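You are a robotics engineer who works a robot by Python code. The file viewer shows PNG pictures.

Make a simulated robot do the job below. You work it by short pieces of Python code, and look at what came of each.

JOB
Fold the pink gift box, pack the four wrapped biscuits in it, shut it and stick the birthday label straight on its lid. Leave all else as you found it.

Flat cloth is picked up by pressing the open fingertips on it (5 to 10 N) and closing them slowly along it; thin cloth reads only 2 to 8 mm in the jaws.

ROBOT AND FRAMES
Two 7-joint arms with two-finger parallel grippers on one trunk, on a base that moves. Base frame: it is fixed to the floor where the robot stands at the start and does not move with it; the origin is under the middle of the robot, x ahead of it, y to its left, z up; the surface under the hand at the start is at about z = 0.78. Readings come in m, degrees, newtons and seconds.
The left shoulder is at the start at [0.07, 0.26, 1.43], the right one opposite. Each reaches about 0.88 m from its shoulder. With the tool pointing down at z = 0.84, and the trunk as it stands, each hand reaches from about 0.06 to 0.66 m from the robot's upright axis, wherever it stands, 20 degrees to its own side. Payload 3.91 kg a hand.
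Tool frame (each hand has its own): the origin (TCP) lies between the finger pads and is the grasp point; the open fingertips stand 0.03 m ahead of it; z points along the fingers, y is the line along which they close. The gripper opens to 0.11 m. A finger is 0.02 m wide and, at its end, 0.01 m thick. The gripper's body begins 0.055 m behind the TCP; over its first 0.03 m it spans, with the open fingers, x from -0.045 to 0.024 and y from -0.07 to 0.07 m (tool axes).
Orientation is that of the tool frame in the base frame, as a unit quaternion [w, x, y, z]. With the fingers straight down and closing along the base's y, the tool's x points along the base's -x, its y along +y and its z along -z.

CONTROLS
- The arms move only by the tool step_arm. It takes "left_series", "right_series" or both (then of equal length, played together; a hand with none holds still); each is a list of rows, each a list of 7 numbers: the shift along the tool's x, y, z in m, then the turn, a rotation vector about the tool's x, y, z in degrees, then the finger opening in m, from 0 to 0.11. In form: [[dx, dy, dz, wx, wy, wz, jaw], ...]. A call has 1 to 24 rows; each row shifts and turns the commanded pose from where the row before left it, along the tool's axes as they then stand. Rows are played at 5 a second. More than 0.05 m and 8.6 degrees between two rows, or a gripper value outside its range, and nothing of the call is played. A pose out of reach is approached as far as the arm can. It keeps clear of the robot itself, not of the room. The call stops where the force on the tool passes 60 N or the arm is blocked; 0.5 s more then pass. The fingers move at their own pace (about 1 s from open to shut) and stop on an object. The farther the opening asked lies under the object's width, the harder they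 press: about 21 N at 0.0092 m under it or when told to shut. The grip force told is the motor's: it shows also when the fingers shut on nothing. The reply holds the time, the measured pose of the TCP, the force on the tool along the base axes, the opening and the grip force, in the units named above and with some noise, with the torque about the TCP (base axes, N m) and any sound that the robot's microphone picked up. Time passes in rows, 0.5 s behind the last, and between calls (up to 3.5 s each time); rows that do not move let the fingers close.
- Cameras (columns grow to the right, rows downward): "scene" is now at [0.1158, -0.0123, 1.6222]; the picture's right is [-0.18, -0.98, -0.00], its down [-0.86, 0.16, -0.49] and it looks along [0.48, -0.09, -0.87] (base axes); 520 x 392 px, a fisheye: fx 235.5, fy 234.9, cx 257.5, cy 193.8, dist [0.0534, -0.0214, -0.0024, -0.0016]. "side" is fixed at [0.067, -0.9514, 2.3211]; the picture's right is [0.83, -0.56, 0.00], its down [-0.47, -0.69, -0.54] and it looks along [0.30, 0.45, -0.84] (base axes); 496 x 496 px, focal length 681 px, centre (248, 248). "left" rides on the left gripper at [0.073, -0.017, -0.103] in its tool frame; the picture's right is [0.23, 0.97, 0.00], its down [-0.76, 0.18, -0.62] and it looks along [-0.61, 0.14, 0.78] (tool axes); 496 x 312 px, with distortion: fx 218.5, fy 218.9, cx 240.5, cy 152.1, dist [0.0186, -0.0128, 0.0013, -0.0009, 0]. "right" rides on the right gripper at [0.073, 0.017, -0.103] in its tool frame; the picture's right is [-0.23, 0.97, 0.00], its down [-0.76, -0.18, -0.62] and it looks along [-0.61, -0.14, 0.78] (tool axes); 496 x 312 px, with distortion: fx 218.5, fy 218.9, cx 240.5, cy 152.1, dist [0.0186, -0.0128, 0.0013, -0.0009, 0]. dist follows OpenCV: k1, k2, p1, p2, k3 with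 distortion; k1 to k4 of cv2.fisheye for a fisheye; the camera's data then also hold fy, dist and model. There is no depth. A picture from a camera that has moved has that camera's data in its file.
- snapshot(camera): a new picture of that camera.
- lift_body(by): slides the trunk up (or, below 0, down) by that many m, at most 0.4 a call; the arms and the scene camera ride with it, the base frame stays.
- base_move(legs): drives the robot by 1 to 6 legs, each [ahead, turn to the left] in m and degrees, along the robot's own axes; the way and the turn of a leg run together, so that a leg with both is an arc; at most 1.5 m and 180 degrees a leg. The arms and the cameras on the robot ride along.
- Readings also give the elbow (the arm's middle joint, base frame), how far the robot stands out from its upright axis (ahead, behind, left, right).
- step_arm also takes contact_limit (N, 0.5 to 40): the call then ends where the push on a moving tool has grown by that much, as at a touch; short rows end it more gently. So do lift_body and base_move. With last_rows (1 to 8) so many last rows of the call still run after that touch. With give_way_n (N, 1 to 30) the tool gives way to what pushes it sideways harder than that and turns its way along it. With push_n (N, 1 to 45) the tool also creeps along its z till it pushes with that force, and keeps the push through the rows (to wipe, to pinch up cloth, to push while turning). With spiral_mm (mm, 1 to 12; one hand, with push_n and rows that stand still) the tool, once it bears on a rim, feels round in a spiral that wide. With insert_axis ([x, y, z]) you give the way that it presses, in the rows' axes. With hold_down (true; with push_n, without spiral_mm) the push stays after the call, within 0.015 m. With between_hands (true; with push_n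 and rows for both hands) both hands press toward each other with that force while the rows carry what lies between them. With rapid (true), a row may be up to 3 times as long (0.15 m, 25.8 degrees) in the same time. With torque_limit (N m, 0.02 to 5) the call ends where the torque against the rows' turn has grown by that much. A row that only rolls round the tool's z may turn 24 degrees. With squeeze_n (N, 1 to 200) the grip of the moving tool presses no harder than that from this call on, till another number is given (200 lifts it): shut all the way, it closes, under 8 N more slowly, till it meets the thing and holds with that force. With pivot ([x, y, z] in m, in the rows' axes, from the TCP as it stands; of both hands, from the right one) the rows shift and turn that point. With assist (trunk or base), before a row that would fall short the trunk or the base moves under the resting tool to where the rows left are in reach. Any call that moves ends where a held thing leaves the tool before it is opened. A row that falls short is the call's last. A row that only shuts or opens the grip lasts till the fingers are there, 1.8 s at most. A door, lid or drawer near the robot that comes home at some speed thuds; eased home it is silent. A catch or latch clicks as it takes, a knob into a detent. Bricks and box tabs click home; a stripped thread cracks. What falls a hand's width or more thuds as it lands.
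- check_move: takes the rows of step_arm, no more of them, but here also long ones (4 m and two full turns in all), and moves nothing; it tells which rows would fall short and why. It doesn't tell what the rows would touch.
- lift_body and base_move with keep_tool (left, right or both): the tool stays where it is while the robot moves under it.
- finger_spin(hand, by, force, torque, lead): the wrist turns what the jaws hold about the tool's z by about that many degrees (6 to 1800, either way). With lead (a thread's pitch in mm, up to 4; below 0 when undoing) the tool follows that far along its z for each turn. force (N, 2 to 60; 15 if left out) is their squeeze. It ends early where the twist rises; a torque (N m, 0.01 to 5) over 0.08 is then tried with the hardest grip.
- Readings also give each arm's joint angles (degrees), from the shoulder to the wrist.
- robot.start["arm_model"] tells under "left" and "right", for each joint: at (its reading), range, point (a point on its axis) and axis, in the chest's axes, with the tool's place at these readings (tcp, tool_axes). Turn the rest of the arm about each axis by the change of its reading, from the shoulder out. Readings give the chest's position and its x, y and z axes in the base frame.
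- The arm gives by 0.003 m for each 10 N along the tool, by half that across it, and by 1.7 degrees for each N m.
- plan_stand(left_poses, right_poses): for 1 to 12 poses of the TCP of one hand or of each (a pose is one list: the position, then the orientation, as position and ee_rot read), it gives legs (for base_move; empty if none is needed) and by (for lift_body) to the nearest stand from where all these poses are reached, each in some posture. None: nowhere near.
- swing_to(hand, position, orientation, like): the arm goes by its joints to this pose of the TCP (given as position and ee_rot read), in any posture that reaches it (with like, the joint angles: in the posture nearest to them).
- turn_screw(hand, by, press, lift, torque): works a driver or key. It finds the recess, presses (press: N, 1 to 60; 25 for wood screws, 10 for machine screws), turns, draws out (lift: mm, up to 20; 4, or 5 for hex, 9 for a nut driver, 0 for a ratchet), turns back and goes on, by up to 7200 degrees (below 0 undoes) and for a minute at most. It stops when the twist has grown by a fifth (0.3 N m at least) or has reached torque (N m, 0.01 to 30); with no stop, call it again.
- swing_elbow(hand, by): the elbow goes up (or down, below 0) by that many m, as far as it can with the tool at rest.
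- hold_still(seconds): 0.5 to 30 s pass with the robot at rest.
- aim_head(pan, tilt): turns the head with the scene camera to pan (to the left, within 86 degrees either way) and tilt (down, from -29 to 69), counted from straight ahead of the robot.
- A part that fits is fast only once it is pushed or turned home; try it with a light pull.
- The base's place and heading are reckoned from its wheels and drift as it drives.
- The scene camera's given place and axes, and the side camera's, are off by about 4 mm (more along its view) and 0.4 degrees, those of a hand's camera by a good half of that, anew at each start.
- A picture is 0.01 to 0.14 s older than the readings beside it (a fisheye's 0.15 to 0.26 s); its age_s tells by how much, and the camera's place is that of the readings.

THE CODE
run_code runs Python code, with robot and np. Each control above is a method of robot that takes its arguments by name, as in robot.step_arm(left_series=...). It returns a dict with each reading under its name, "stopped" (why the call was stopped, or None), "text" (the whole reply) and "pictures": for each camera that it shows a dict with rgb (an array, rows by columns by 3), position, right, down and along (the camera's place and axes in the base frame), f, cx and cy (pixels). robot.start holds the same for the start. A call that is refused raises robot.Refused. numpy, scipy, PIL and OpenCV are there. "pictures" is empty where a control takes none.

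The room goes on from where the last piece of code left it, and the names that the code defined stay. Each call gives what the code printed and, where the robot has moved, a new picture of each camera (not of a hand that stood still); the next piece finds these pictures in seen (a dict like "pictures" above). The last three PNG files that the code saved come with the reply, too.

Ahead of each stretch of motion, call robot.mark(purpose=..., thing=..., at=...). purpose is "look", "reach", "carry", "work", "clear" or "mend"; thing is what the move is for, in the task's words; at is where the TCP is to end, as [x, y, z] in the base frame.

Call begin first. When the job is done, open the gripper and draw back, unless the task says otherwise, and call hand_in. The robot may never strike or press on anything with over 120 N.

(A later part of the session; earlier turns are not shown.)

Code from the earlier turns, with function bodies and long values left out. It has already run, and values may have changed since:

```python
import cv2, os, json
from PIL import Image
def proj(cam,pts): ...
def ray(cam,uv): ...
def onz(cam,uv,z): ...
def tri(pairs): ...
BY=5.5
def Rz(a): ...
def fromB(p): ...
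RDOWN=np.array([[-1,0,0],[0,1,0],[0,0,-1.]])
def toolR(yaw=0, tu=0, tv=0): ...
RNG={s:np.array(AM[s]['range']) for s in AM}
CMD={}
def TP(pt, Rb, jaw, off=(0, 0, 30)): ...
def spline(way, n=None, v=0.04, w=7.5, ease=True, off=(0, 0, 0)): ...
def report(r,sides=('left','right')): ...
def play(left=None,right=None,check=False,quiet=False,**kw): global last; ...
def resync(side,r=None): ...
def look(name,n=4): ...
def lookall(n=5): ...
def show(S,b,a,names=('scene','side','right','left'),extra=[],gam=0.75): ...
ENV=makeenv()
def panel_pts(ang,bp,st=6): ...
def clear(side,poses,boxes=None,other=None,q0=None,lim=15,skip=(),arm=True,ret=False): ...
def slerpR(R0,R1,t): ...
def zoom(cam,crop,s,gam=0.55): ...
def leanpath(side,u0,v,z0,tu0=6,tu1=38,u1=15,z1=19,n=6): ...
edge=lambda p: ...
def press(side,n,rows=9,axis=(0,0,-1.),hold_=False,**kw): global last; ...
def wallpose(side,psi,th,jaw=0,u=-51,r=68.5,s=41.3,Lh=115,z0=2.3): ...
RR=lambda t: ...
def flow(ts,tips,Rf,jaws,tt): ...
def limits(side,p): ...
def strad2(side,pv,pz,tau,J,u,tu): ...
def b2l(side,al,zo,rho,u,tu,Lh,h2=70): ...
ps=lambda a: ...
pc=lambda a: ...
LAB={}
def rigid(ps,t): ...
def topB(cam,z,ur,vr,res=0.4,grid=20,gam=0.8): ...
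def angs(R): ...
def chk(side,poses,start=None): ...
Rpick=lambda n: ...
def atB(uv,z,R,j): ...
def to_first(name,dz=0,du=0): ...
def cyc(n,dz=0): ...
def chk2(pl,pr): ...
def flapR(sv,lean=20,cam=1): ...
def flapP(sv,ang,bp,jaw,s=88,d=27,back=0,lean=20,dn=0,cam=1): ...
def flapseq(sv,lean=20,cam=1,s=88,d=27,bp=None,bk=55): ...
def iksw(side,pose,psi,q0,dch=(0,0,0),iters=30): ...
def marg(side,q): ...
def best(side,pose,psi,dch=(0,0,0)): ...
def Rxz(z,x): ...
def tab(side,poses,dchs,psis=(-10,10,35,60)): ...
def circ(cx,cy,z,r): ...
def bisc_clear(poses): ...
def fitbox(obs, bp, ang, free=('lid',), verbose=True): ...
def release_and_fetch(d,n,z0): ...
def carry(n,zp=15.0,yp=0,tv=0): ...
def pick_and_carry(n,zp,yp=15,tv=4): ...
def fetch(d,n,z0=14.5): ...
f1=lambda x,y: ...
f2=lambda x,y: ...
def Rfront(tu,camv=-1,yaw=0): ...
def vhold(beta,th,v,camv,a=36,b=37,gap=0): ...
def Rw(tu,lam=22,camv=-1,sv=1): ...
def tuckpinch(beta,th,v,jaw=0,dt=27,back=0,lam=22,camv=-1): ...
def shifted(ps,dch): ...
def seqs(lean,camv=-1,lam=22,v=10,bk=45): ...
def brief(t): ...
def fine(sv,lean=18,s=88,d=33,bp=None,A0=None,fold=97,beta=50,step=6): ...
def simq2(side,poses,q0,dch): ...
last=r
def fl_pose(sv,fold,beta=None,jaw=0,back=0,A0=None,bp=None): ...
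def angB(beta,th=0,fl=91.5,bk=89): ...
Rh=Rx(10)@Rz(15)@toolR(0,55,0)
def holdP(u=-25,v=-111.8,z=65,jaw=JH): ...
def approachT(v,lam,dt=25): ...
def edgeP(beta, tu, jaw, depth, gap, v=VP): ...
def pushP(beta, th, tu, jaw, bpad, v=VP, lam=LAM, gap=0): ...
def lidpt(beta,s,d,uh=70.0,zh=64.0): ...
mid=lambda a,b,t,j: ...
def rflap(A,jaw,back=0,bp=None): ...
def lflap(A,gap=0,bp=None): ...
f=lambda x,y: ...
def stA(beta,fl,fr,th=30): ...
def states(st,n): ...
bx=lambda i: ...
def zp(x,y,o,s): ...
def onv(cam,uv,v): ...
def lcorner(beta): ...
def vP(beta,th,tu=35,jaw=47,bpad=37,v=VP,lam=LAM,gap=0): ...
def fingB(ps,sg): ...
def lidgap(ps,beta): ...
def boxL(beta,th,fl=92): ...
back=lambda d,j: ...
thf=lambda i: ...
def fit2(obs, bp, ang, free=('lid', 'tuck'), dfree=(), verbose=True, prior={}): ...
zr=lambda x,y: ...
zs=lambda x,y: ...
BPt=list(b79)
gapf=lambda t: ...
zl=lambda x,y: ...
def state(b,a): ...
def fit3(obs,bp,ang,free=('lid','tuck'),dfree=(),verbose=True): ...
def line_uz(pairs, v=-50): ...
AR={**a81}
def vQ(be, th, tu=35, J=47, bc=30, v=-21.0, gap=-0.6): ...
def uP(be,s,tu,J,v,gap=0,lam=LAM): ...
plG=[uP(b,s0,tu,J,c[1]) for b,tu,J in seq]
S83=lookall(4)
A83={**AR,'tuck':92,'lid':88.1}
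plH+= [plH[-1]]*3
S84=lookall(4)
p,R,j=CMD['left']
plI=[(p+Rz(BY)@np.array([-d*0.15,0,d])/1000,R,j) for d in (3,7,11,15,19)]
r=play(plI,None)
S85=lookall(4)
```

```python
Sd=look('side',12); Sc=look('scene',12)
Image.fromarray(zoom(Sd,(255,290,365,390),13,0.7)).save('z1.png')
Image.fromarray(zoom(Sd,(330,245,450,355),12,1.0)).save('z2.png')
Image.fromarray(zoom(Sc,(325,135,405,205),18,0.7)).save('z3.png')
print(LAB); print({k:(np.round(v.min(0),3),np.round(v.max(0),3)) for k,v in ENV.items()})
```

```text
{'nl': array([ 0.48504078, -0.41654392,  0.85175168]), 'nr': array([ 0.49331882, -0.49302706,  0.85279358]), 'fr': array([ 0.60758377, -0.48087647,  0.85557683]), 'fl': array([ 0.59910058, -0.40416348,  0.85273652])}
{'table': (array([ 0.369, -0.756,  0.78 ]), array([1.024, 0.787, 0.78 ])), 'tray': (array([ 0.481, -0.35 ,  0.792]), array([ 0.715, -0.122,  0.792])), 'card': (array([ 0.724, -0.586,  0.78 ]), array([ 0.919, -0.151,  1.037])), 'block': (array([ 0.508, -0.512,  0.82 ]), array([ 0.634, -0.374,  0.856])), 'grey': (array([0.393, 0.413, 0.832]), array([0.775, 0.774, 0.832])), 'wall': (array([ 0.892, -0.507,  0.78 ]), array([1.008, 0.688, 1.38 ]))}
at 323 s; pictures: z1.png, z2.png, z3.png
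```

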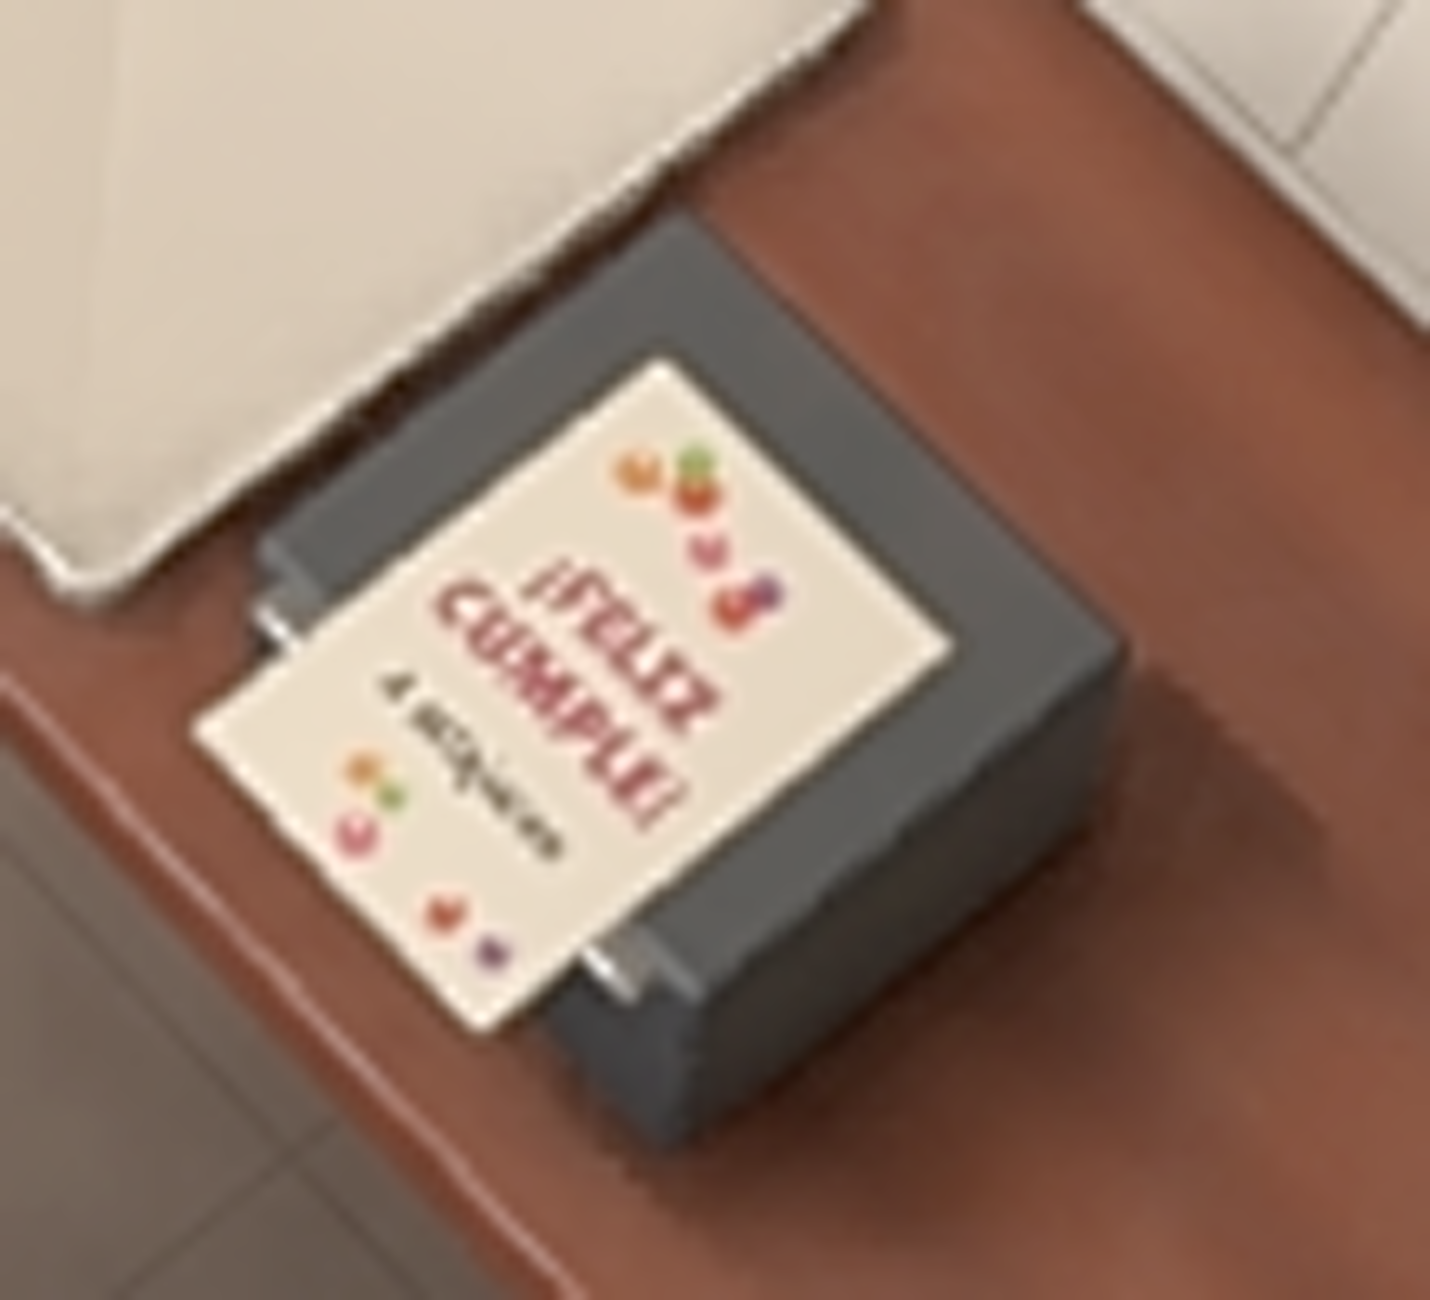

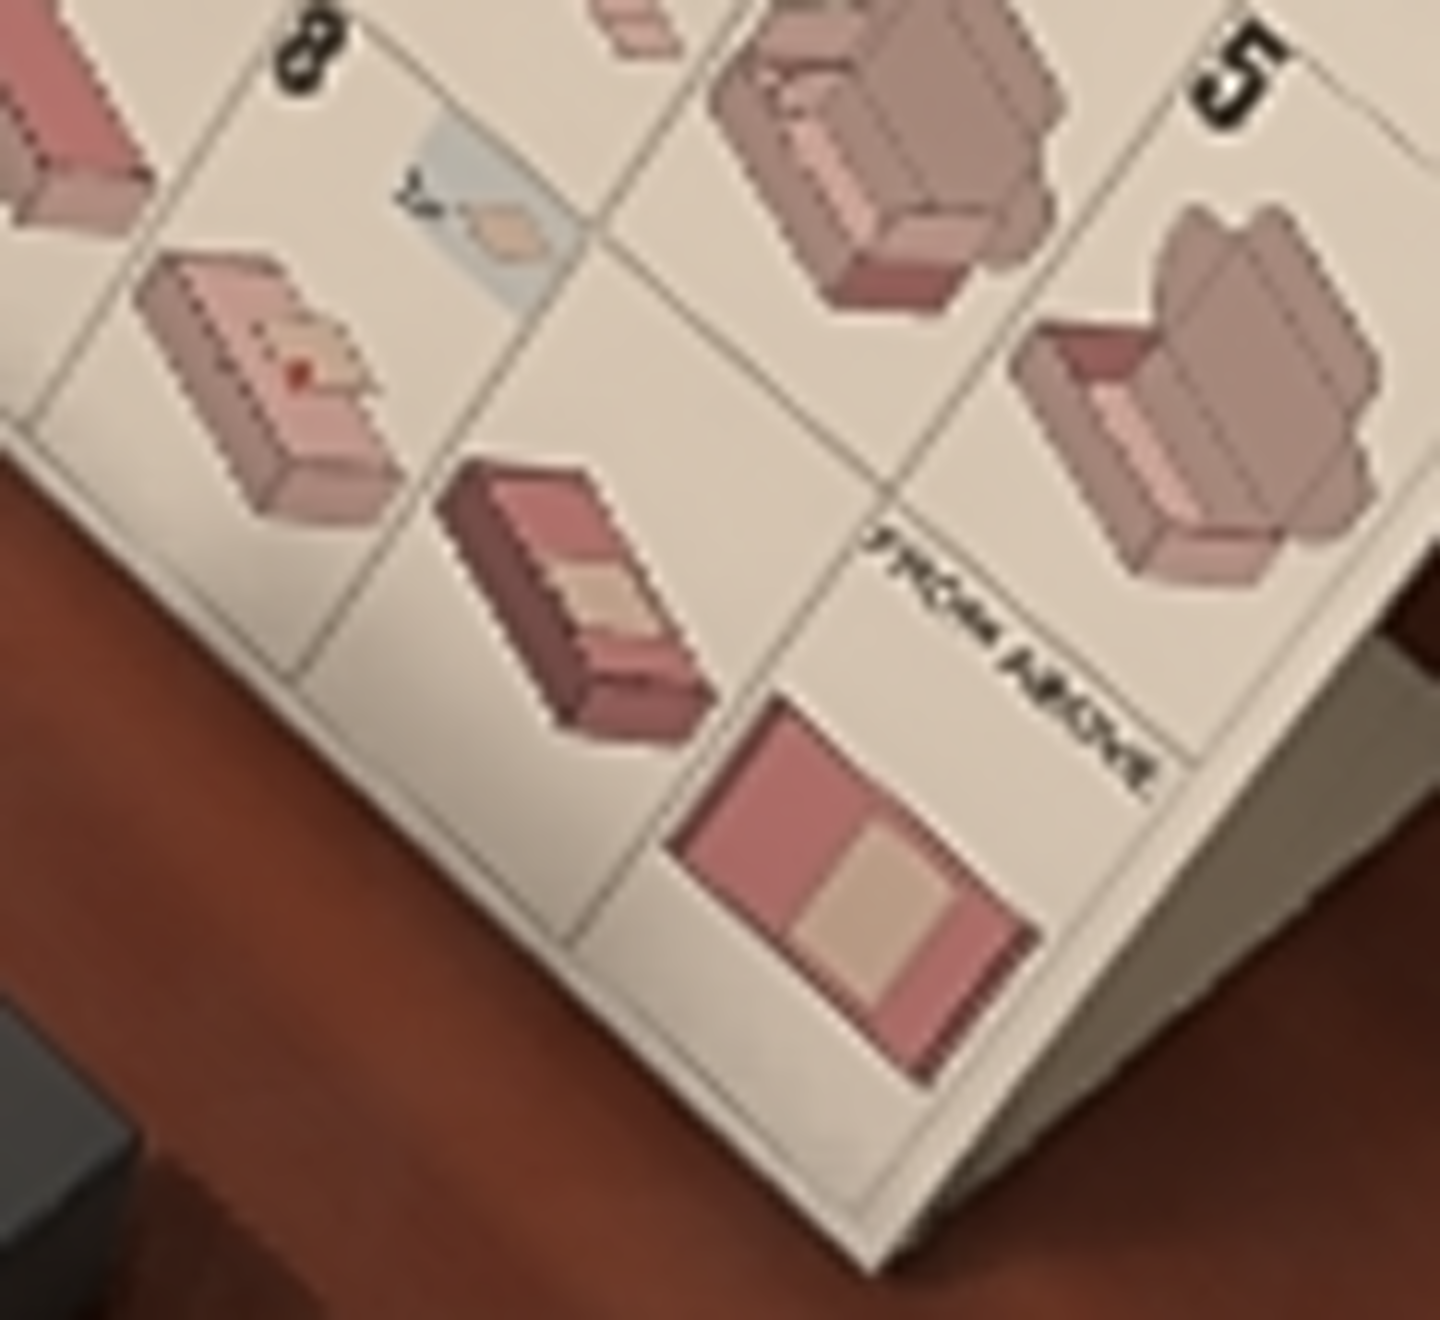

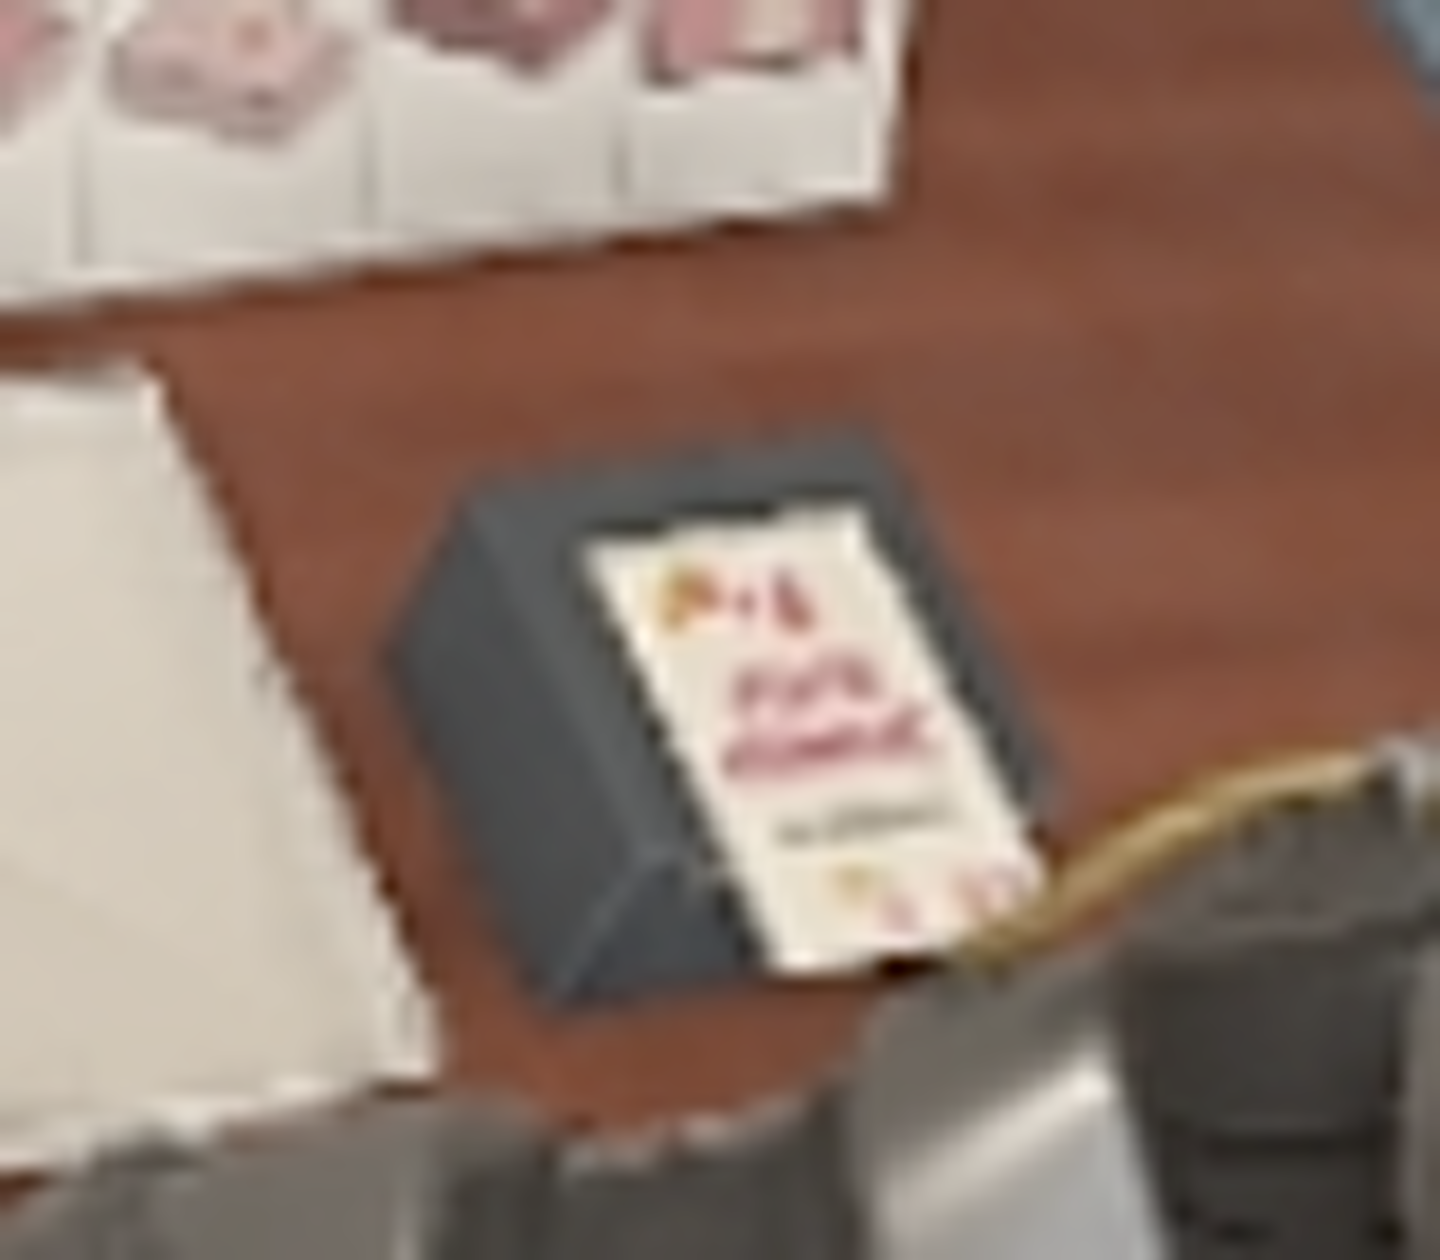

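```python
H=cv2.getPerspectiveTransform(np.float32([(780,693),(1043,935),(925,1090),(667,843)]),np.float32([(113.5,73),(-113.5,73),(-113.5,-73),(113.5,-73)]))
print('card label corners (v,u)',np.round(cv2.perspectiveTransform(np.float32([[(878,818),(960,890),(872,1005),(790,932)]]),H)[0],1).tolist())
print(RNG)
def Rlab(yaw,pitch,cam=1):
    R=Rz(yaw)@Rxz((np.cos(np.radians(pitch)),0,-np.sin(np.radians(pitch))),(0,cam,0)); return R
def tipP(p,R,j): return (np.array(p,float)-0.03*R[:,2],R,j/1000)
yawL=np.degrees(np.arctan2(*((LAB['fl']+LAB['fr']-LAB['nl']-LAB['nr'])[[1,0]]))); print('label yaw',yawL)
nm=(LAB['nl']+LAB['nr'])/2
P1=tipP(nm+Rz(yawL)@np.array([0.018,0,0]),Rlab(yawL,0),20)
P1b=tipP(nm+Rz(yawL)@np.array([-0.04,0,0.0]),Rlab(yawL,0),20)
P2=tipP(fromB(np.array([-0.04,-0.018,0.080])),Rlab(BY,10),0)
P2b=tipP(fromB(np.array([-0.09,-0.018,0.080])),Rlab(BY,10),0)
for dz in (0,-0.08,-0.15,-0.22):
    for nme,P_ in (('grasp',P1),('pre',P1b),('lay',P2),('out',P2b)):
        print(dz,nme,' '.join('%d:%d'%(psi,best('right',P_,psi,(0,0,dz))[0]) for psi in (0,15,30,45,60,75,90)), np.round(best('right',P_,45,(0,0,dz))[1]))
```

```text
card label corners (v,u) [[13.399999618530273, 53.29999923706055], [-55.599998474121094, 55.5], [-55.20000076293945, -54.099998474121094], [14.300000190734863, -57.0]]
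{'left': array([[ -66.,  170.],
       [ -23.,  147.],
       [-147.,  147.],
       [   2.,  144.],
       [ -84.,   84.],
       [-115.,  115.],
       [-172.,  172.]]), 'right': array([[ -66.,  170.],
       [ -23.,  147.],
       [-147.,  147.],
       [   2.,  144.],
       [ -84.,   84.],
       [-115.,  115.],
       [-172.,  172.]])}
label yaw 6.132289987269008
0 grasp 0:-99 15:-99 30:-99 45:-99 60:22 75:-99 90:-99 [0. 0. 0. 0. 0. 0. 0.]
0 pre 0:-99 15:-99 30:-99 45:-99 60:2 75:17 90:-99 [0. 0. 0. 0. 0. 0. 0.]
0 lay 0:18 15:21 30:16 45:11 60:9 75:9 90:-99 [  25.   -1. -108.   47.   72.  -33.  143.]
0 out 0:22 15:16 30:8 45:2 60:-1 75:-4 90:-99 [  23.    0. -114.   53.   82.  -36.  137.]
-0.08 grasp 0:4 15:15 30:32 45:45 60:52 75:35 90:18 [-10.  23.  30.  67. -30.  29. 101.]
-0.08 pre 0:-3 15:7 30:22 45:41 60:45 75:42 90:27 [-15.  19.  42.  70. -42.  29.  96.]
-0.08 lay 0:22 15:24 30:14 45:5 60:-2 75:-10 90:-99 [  26.    6. -100.   74.   79.  -34.  119.]
-0.08 out 0:25 15:16 30:4 45:-5 60:-16 75:-99 90:-12 [  25.    6. -107.   79.   90.  -35.  113.]
-0.15 grasp 0:9 15:22 30:38 45:46 60:46 75:37 90:25 [-15.  24.  32.  84. -27.  19. 112.]
-0.15 pre 0:0 15:13 30:29 45:41 60:39 75:35 90:31 [-20.  19.  42.  88. -36.  20. 109.]
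-0.15 lay 0:22 15:21 30:9 45:-2 60:-13 75:-99 90:-12 [ 29.   8. -97.  91.  86. -38. 102.]
-0.15 out 0:25 15:12 30:-1 45:-14 60:-99 75:-13 90:-6 [  27.    7. -105.   96.   98.  -36.   94.]
-0.22 grasp 0:9 15:23 30:39 45:46 60:41 75:35 90:26 [-18.  26.  35.  98. -27.   9. 120.]
-0.22 pre 0:0 15:14 30:31 45:42 60:35 75:29 90:25 [-23.  20.  45. 102. -35.  12. 119.]
-0.22 lay 0:20 15:14 30:1 45:-12 60:-99 75:-8 90:0 [ 33.   7. -96. 104.  96. -42.  84.]
-0.22 out 0:19 15:4 30:-10 45:-99 60:-12 75:-8 90:-4 [0. 0. 0. 0. 0. 0. 0.]
at 323 s; pictures: none, as the robot has not moved
```

```python
print(np.round(RDOWN,1))
def ptab(side,P_,dz,name):
    bs=[best(side,P_,psi,(0,0,dz)) for psi in (0,15,30,45,60,75)]
    i=int(np.argmax([b[0] for b in bs])); print(name,' '.join('%d'%b[0] for b in bs),np.round(bs[i][1]).astype(int))
for nme,Rb in (('B0',toolR(0,0,0)),('B tv-15',toolR(0,0,-15)),('B tu10',toolR(0,10,0)),('B tu-10',toolR(0,-10,0)),('B yaw30',toolR(30,0,0)),('A0',Rw(0,10)),('A16',Rw(16,22)),('A30',Rw(30,22))):
    for pt in ((45,-18,65),(-45,-18,65),(30,10,150)):
        ptab('left',TP(pt,Rb,40),-0.08,'%s %s'%(nme,pt))
```

```text
[[-1.  0.  0.]
 [ 0.  1.  0.]
 [ 0.  0. -1.]]
B0 (45, -18, 65) 3 5 5 6 6 5 [ 56 -17 -21  23 -39 -77  69]
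B0 (-45, -18, 65) 6 4 -2 -4 -4 -2 [  29  -17  -27   69   -2 -102   38]
B0 (30, 10, 150) 5 3 0 -3 -4 -5 [  41  -17  -18   64    0 -108   30]
B tv-15 (45, -18, 65) 6 9 11 12 13 13 [ 58 -10 -32  22 -63 -50  91]
B tv-15 (-45, -18, 65) -1 -6 -5 -2 1 7 [ 56   3 -67  62 -76 -30 140]
B tv-15 (30, 10, 150) -11 -13 -13 -11 -7 -2 [ 65   1 -54  49 -87 -31 130]
B tu10 (45, -18, 65) 4 8 10 11 11 11 [ 55 -12 -43  34 -60 -65 101]
B tu10 (-45, -18, 65) 5 -99 -4 -6 -4 0 [ 32 -18 -49  63  76 -96 -20]
B tu10 (30, 10, 150) 3 -13 -99 -15 -12 -8 [  40  -19   -4   66  -61 -107   78]
B tu-10 (45, -18, 65) -99 -99 -99 -99 -99 -99 [0 0 0 0 0 0 0]
B tu-10 (-45, -18, 65) -99 3 4 5 5 6 [ 57 -17 -24  20 -78 -73 107]
B tu-10 (30, 10, 150) 2 4 5 6 6 7 [ 66 -16  -2  14 -65 -91  86]
B yaw30 (45, -18, 65) 3 5 5 6 6 5 [ 55 -17 -21  23 -39 -77  99]
B yaw30 (-45, -18, 65) 6 -99 -2 -4 -4 -2 [  32  -17  -39   64   43 -102   33]
B yaw30 (30, 10, 150) 5 3 0 -3 -4 -5 [  41  -17  -18   64    0 -108   60]
A0 (45, -18, 65) 5 8 9 3 -1 -4 [ 51 -13 -13  32 -50 -75 163]
A0 (-45, -18, 65) -99 -5 -6 -4 -1 3 [  57   -1  -65   57  -81  -35 -130]
A0 (30, 10, 150) -99 -9 -11 -11 -9 -5 [  66   -4  -48   41  -90  -40 -142]
A16 (45, -18, 65) 10 11 -3 0 11 22 [  56    7  -70   61  -54  -30 -149]
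A16 (-45, -18, 65) 8 -4 9 17 21 28 [  53   13  -77   84  -56  -39 -132]
A16 (30, 10, 150) -12 -10 -5 0 7 14 [  61   13  -66   79  -69  -32 -133]
A30 (45, -18, 65) 13 20 8 -6 5 18 [ 26  -3 -28  76 -26 -61 145]
A30 (-45, -18, 65) 17 21 1 0 15 29 [  51   16  -86   93  -36  -52 -143]
A30 (30, 10, 150) 12 -2 1 13 23 28 [  58   18  -72   91  -55  -45 -138]
at 323 s; pictures: none, as the robot has not moved
```

```python
ACL={**AR,'lid':90.5,'tuck':90,'dustL':90,'dustR':90}
BOXC=panel_pts(ACL,BPt)
resync('left')
pr_m=np.array(last['right_position'])
CMD['right']=(pr_m+Rz(BY)@np.array([-3,2,-11])/1000,Rz(BY)@Rh,0.064)
c0=CMD['right']; up=lambda d:(c0[0]+Rz(BY)@np.array(d)/1000,c0[1],c0[2])
Rg=Rlab(yawL,0)
PRE=tipP(nm+Rz(yawL)@np.array([-0.035,0,0.08]),Rg,30)
m1=tipP(fromB(np.array([-35,-215,112])/1000),slerpR(c0[1],Rg,0.2),55)
m2=tipP((m1[0]+0.03*m1[1][:,2])*0.45+(PRE[0]+0.03*Rg[:,2])*0.55+[0,0,0.012],slerpR(c0[1],Rg,0.65),38)
prJ=[up((0,0,7)),up((0,-1,15))]+spline([up((0,-1,15)),up((-4,-12,32)),m1,m2,PRE],v=0.042,ease=(0,1))
for tu in (35,42):
    for lam in (22,12): ptab('left',TP((10,15,130),Rw(tu,lam),0),-0.08,'wait %d %d'%(tu,lam)); ptab('left',TP((48,-18,66),Rw(tu,lam),0),-0.08,'   far'); ptab('left',TP((-48,-18,66),Rw(tu,lam),0),-0.08,'   near')
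WAIT=TP((5,15,135),Rw(40,18),0)
plJ=spline([CMD['left'],TP((-48,-15,100),Rw(25,21),40),WAIT],v=0.03,w=5)
print(limits('right',prJ),limits('left',plJ))
plJ2=plJ+[plJ[-1]]*(len(prJ)-len(plJ))
clear('right',prJ,BOXC,other=plJ2,lim=30); clear('left',plJ2,BOXC,other=prJ,lim=30)
print(brief(chk2(plJ,prJ)))
```

```text
wait 35 22 16 16 -2 2 15 27 [  54   21  -77   97  -43  -52 -144]
   far 13 21 15 0 0 13 [ 24  -2 -31  78 -16 -58 138]
   near 18 26 13 -4 6 21 [ 13   3 -42  96  -5 -64 138]
wait 35 12 13 23 0 12 21 22 [ 22   0 -40  97  10 -80 123]
   far 11 18 20 -1 4 21 [  54    8  -82   74  -36  -53 -151]
   near 15 22 26 -7 18 32 [  52   10  -87   91  -46  -66 -133]
wait 42 22 17 26 17 0 0 15 [ 17   3 -32 100 -12 -66 135]
   far 14 22 25 9 -6 5 [ 27   6 -48  80  -7 -51 146]
   near 19 27 29 12 -4 6 [ 20  11 -59  97   9 -59 142]
wait 42 12 15 23 31 1 11 32 [  55   15  -81   96  -46  -68 -140]
   far 12 19 25 11 -6 12 [ 29   3 -55  78   9 -61 140]
   near 16 23 29 20 -7 22 [ 24   6 -70  93  36 -68 127]
right 18 rows, max step 0.034 m 8.4 deg
left 6 rows, max step 0.023 m 5.7 deg
True True
right 18 rows; near: f+/earfR -4@0, f+/stripR -3@0, f+/outR -2@0, f+/inR 0@0, f+/dustR 2@0, f+/lid 3@0, F+/stripR 5@0, F+/outR 6@0, F+/earfR 6@0, F+/inR 7@0, F+/lid 10@0, F+/dustR 11@0, F+/front 20@0, F+/tuck 21@0, f+/front 25@0, f+/tuck 26@0
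   q end [-21  41 -13  72  31  31 143] min margin 27 max err 0.0000
left 18 rows; near: f+/front 3@0, f+/tuck 14@0, f+/lid 14@0, f-/lid 24@0, F+/front 25@0
   q end [ 11  -3 -31  90   7 -58 113] min margin 15 max err 0.0000
every row is in reach
at 323 s; pictures: scene, side
```

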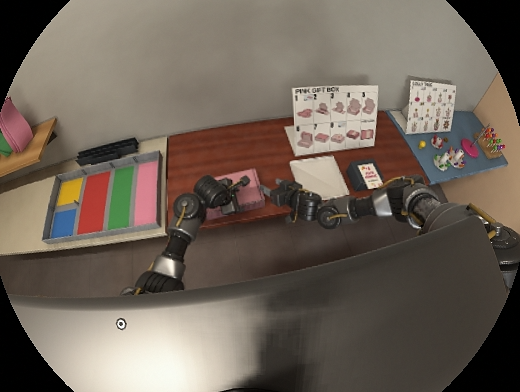

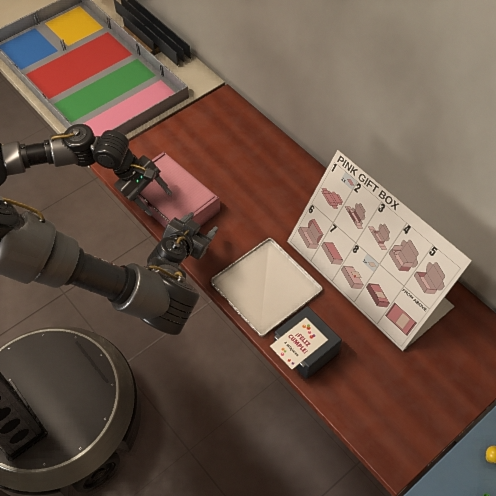

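```python
WAIT=TP((5,15,135),Rw(40,16),0)
plJ=spline([CMD['left'],TP((-55,-19,96),Rw(21,21.5),58),TP((-35,-6,122),Rw(31,19),30),WAIT],v=0.024,w=4.5)
plJ2=plJ+[plJ[-1]]*(len(prJ)-len(plJ)); print(limits('left',plJ))
w=clear('left',plJ2,BOXC,other=prJ,lim=30,ret=True)[0]; print({k:np.round(v,1).tolist() for k,v in w.items()})
assert min(v[0] for v in w.values())>7
robot.mark(purpose='reach',thing='birthday label',at=[float(x) for x in prJ[-1][0]])
r=play(plJ2,prJ)
S86=lookall(6)
Image.fromarray(zoom(S86['right'],(0,0,496,260),3,0.7)).save('z1.png')
Image.fromarray(zoom(S86['left'],(0,0,496,260),3,0.7)).save('z2.png')
```

```text
left 7 rows, max step 0.018 m 4.7 deg
True
{('f+', 'front'): [7.7, 0.0], ('f+', 'lid'): [18.8, 0.0], ('f+', 'tuck'): [18.6, 0.0], ('f-', 'lid'): [27.7, 0.0], ('F+', 'front'): [28.9, 0.0]}
t 328.6 stopped: None
  left tip [  6.   14.5 137.2] err [ 0.9 -0.7  2.2] [ 0.2 -0.   0.4] F [ 0.4  0.1 -0.2] T [-0.04 -0.02  0.01] gap 0.0003 16.7 q [ 23  10 -53  90   2 -62 144]
  right tip [-185.7 -555.3  149.1] err [ 1.4 -0.9 -3.3] [-0.1 -0.2  0.1] F [-0.2 -1.4 -0.5] T [0.01 0.04 0.01] gap 0.0303 0.0 q [ -8  51 -53  62  65  19 166]
  > left joints allow a turn about the tool's z of: [360.0, -70.0]
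  > right joints allow a turn about the tool's z of: [100.0, -350.0]
  > stops so far: 1, the hardest at 81 N
at 329 s; pictures: scene, right, left, side, z1.png, z2.png
```

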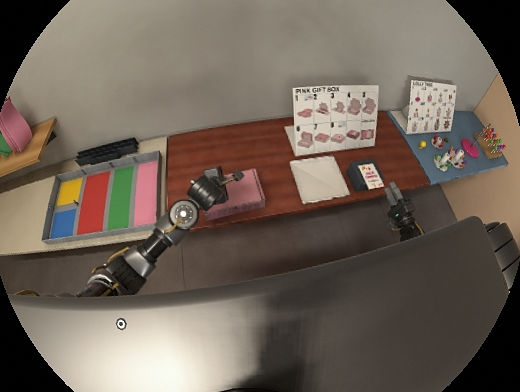

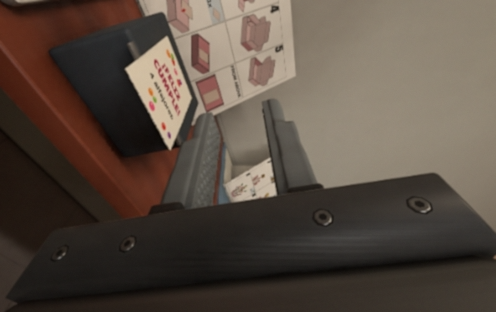

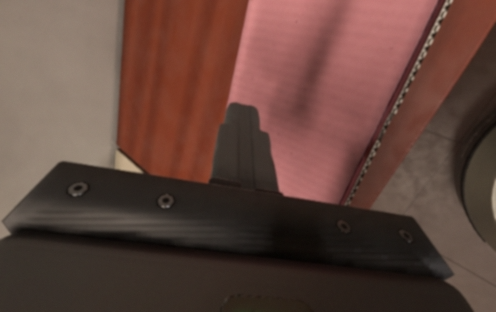

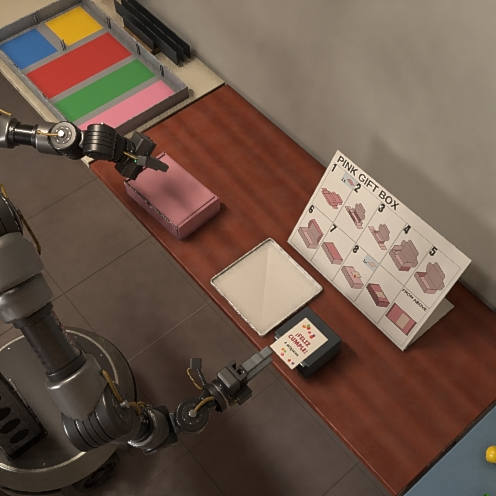

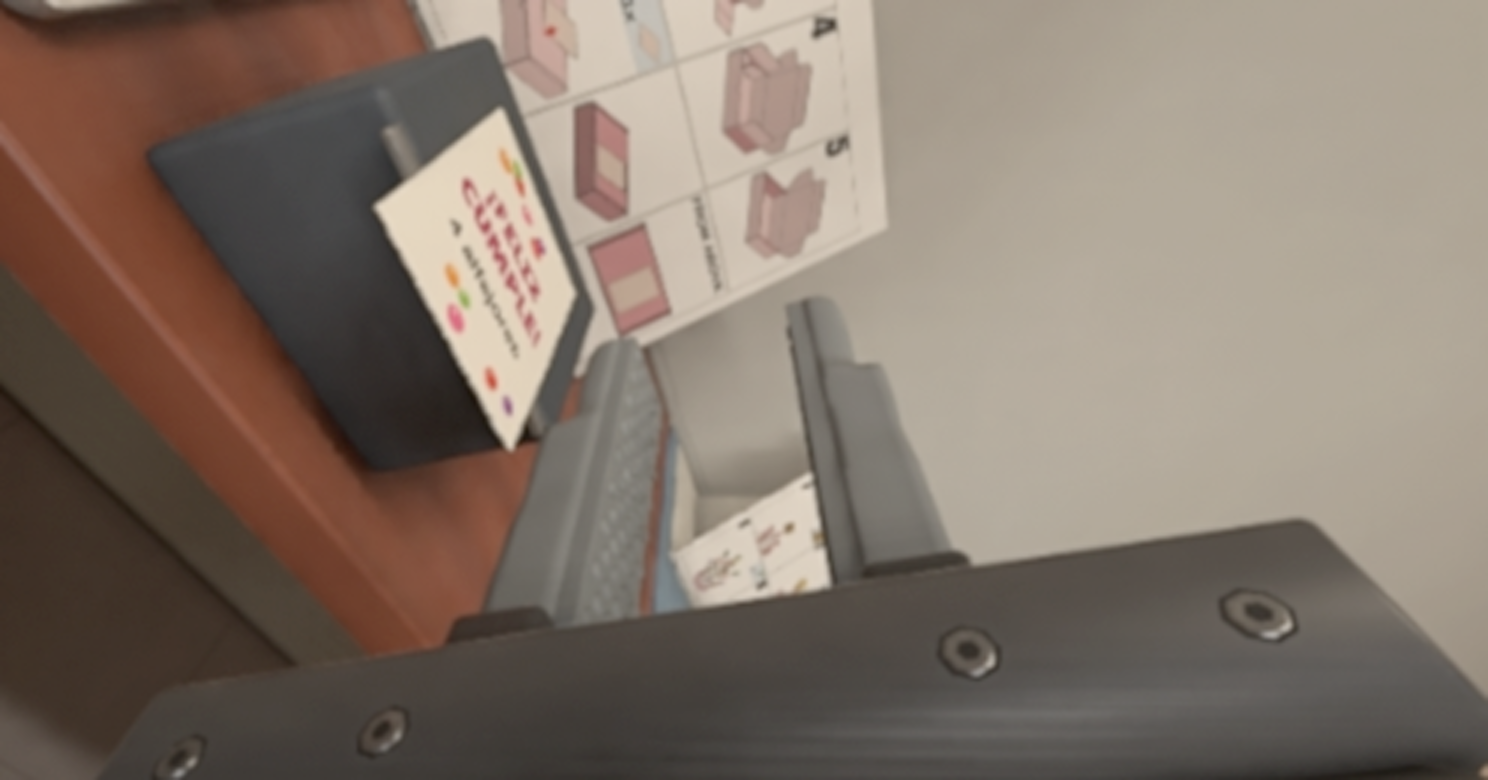

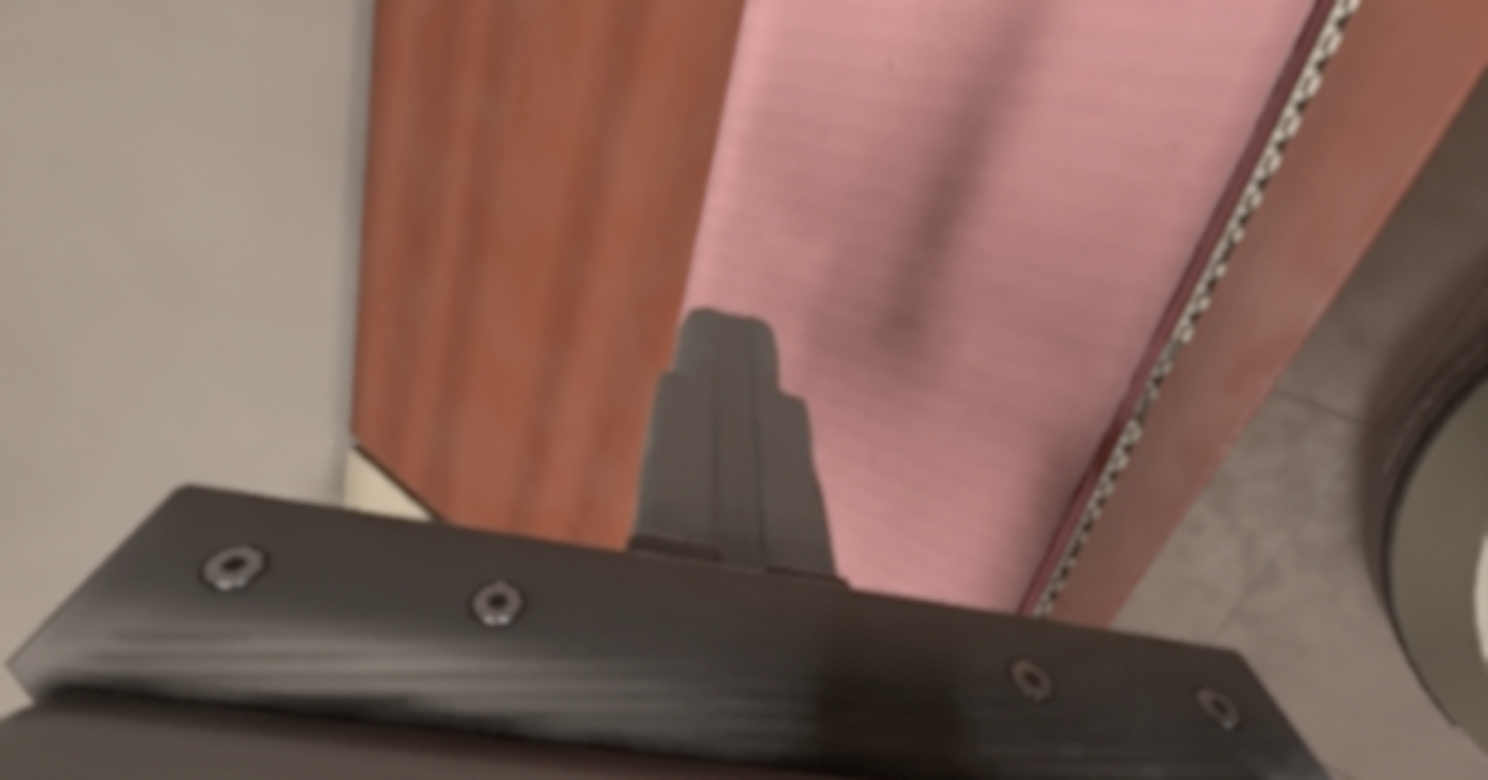

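```python
from scipy.ndimage import map_coordinates
def edgefit(cam,p,q,inward,w=3.0,ch=None,fr=(0.12,0.88),n=30):
    # sub-pixel edge points between pixels p and q (strongest gradient across the line)
    im=cam['rgb'].astype(float); im=im.mean(2) if ch is None else im@np.array(ch,float)
    p,q=np.array(p,float),np.array(q,float); d=(q-p)/np.linalg.norm(q-p); nn=np.array([-d[1],d[0]])
    if (np.array(inward)-p)@nn<0: nn=-nn
    ts=np.arange(-w,w+.01,0.1); out=[]
    for f in np.linspace(*fr,n):
        c=p+(q-p)*f; pr=np.mean([map_coordinates(im,(c+d*e+ts[:,None]*nn).T[::-1],order=3,mode='nearest') for e in(-.7,0,.7)],0)
        gr=np.gradient(pr); i=gr.argmax(); s=slice(max(0,i-10),i+11); ww=np.clip(gr[s]-0.3*gr[i],0,None)
        out.append(c+nn*(ts[s]@ww/ww.sum()))
    return np.array(out)
def planeof(cam,pts):
    r=ray(cam,pts)
    for _ in range(3):
        n=np.linalg.svd(r)[2][-1]; e=np.abs(r@n); r=r[e<=max(np.percentile(e,80),1e-9)] if len(r)>12 else r
    return n
def quad(cam,C,**kw):
    C=np.array(C,float); m=C.mean(0); N=[planeof(cam,edgefit(cam,C[i],C[(i+1)%4],m,**kw)) for i in range(4)]
    out=[]
    for i in range(4):
        d=np.cross(N[i-1],N[i]); d/=np.linalg.norm(d); d*=np.sign(d@cam['along']); out.append(np.ravel(proj(cam,cam['position']+d*0.3)))
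    return np.array(out)
Rc=S86['right']
qr=quad(Rc,[zp(x,y,(0,0),3) for x,y in ((375,207),(512,450),(577,295),(501,108))],w=2.2)
qs=quad(Sd,[zp(x,y,(255,290),13) for x,y in ((190,728),(485,1038),(955,647),(660,357))],w=2.2)
Sc=S86['scene']; Image.fromarray(zoom(Sc,(325,135,405,205),18,0.7)).save('z3.png')
print(np.round(qr,1),np.round(qs,1))
X=[]
for i in range(4):
    x,e=tri([(Rc,qr[i]),(Sd,qs[i])]); X.append(x); print(np.round(x,4),np.round(np.array(e)*1000,1))
def rectinfo(X):
    X=np.array(X); a=(X[3]+X[2]-X[0]-X[1])/2; b=(X[0]+X[3]-X[1]-X[2])/2
    print('len %.1f wid %.1f yaw %.2f / %.2f'%(np.linalg.norm(a)*1000,np.linalg.norm(b)*1000,np.degrees(np.arctan2(a[1],a[0])),np.degrees(np.arctan2(b[1],b[0]))-90),'near mid',np.round((X[0]+X[1])/2,4),'sides',np.round([np.linalg.norm(X[i]-X[(i+1)%4])*1000 for i in range(4)],1))
rectinfo(X)
for z in (0.850,0.855,0.860):
    print(z); rectinfo([np.ravel(onz(Rc,q,z)) for q in qr]); rectinfo([np.ravel(onz(Sd,q,z)) for q in qs])
for nme,p in (('bar L',(391,128)),('bar R',(537,435)),('block bottom FL',(150,156)),('block bottom FR',(372,472))):
    print(nme,np.round(onz(Rc,zp(*p,(0,0),3),0.852 if 'bar' in nme else 0.78),4))
```

```text
[[124.3  68.8]
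 [169.7 151.7]
 [191.7  97.5]
 [166.9  34.7]] [[269.1 345.5]
 [291.3 369.1]
 [327.8 339.3]
 [305.4 316.9]]
[ 0.4838 -0.4161  0.8579] [1.7 1.7]
[ 0.4936 -0.4917  0.8562] [2.4 2.4]
[ 0.6074 -0.479   0.8573] [2.6 2.6]
[ 0.5979 -0.4035  0.8581] [2. 2.]
len 114.7 wid 76.1 yaw 6.33 / 7.26 near mid [ 0.4887 -0.4539  0.8571] sides [ 76.2 114.5  76.1 114.9]
0.85
len 127.1 wid 82.1 yaw 6.20 / 6.30 near mid [ 0.504  -0.4565  0.85  ] sides [ 81.5 127.3  82.8 126.8]
len 115.7 wid 77.2 yaw 6.15 / 6.23 near mid [ 0.4895 -0.4533  0.85  ] sides [ 77.3 115.7  77.1 115.6]
0.855
len 120.4 wid 77.9 yaw 6.20 / 6.30 near mid [ 0.4948 -0.4536  0.855 ] sides [ 77.3 120.7  78.5 120.2]
len 115.3 wid 76.9 yaw 6.15 / 6.23 near mid [ 0.4881 -0.455   0.855 ] sides [ 77.  115.3  76.8 115.2]
0.86
len 113.8 wid 73.6 yaw 6.20 / 6.30 near mid [ 0.4856 -0.4508  0.86  ] sides [ 73.  114.1  74.2 113.6]
len 114.9 wid 76.7 yaw 6.15 / 6.23 near mid [ 0.4866 -0.4567  0.86  ] sides [ 76.8 115.   76.6 114.8]
bar L [[ 0.5225 -0.4003  0.852 ]]
bar R [[ 0.5288 -0.5015  0.852 ]]
block bottom FL [[ 0.5269 -0.3916  0.78  ]]
block bottom FR [[ 0.5369 -0.5073  0.78  ]]
at 329 s; pictures: z3.png
```

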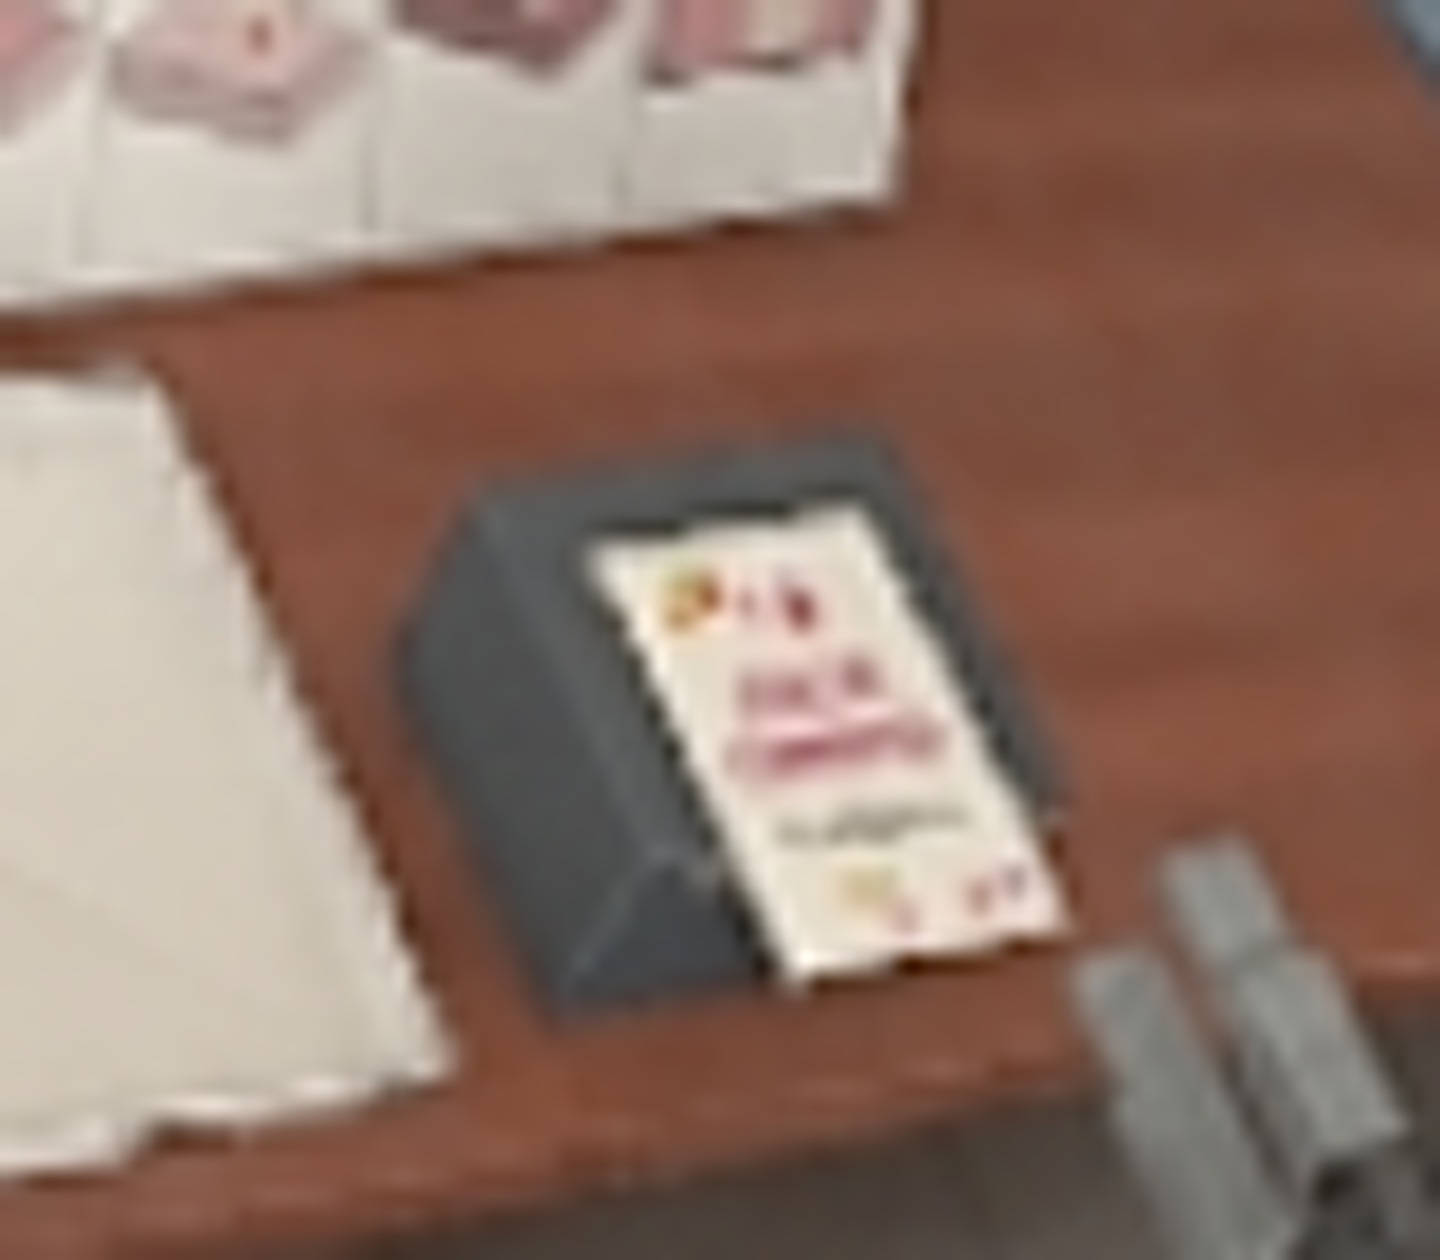

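```python
tp=np.array(last['right_position'])-[0,0,0.07]
robot.mark(purpose='reach',thing='birthday label',at=[float(x) for x in tp])
r=robot.lift_body(by=-0.07,keep_tool='left'); last=r
resync('right'); resync('left'); report(r); print(r['right_position'],r['chest position'])
S87=lookall(6)
Image.fromarray(zoom(S87['right'],(100,0,340,200),6,0.7)).save('z1.png')
```

```text
t 330.4 stopped: None
  left tip [  6.1  14.6 137.6] err [0. 0. 0.] [ 0.2 -0.   0.4] F [-0.5 -1.  -0.3] T [0.03 0.   0.04] gap 0.0003 16.2 q [ 23   8 -46 100  -4 -73 143]
  right tip [-184.1 -556.    79.7] err [0. 0. 0.] [-0.2 -0.1  0. ] F [ 0.3  0.4 -0.3] T [-0.01 -0.01 -0.01] gap 0.0303 0.1 q [ -8  51 -53  62  64  19 166]
  > stops so far: 1, the hardest at 81 N
[0.4278, -0.4627, 0.8596] [-0.0342, 0.0623, 1.3419]
at 330 s; pictures: scene, right, side, z1.png
```

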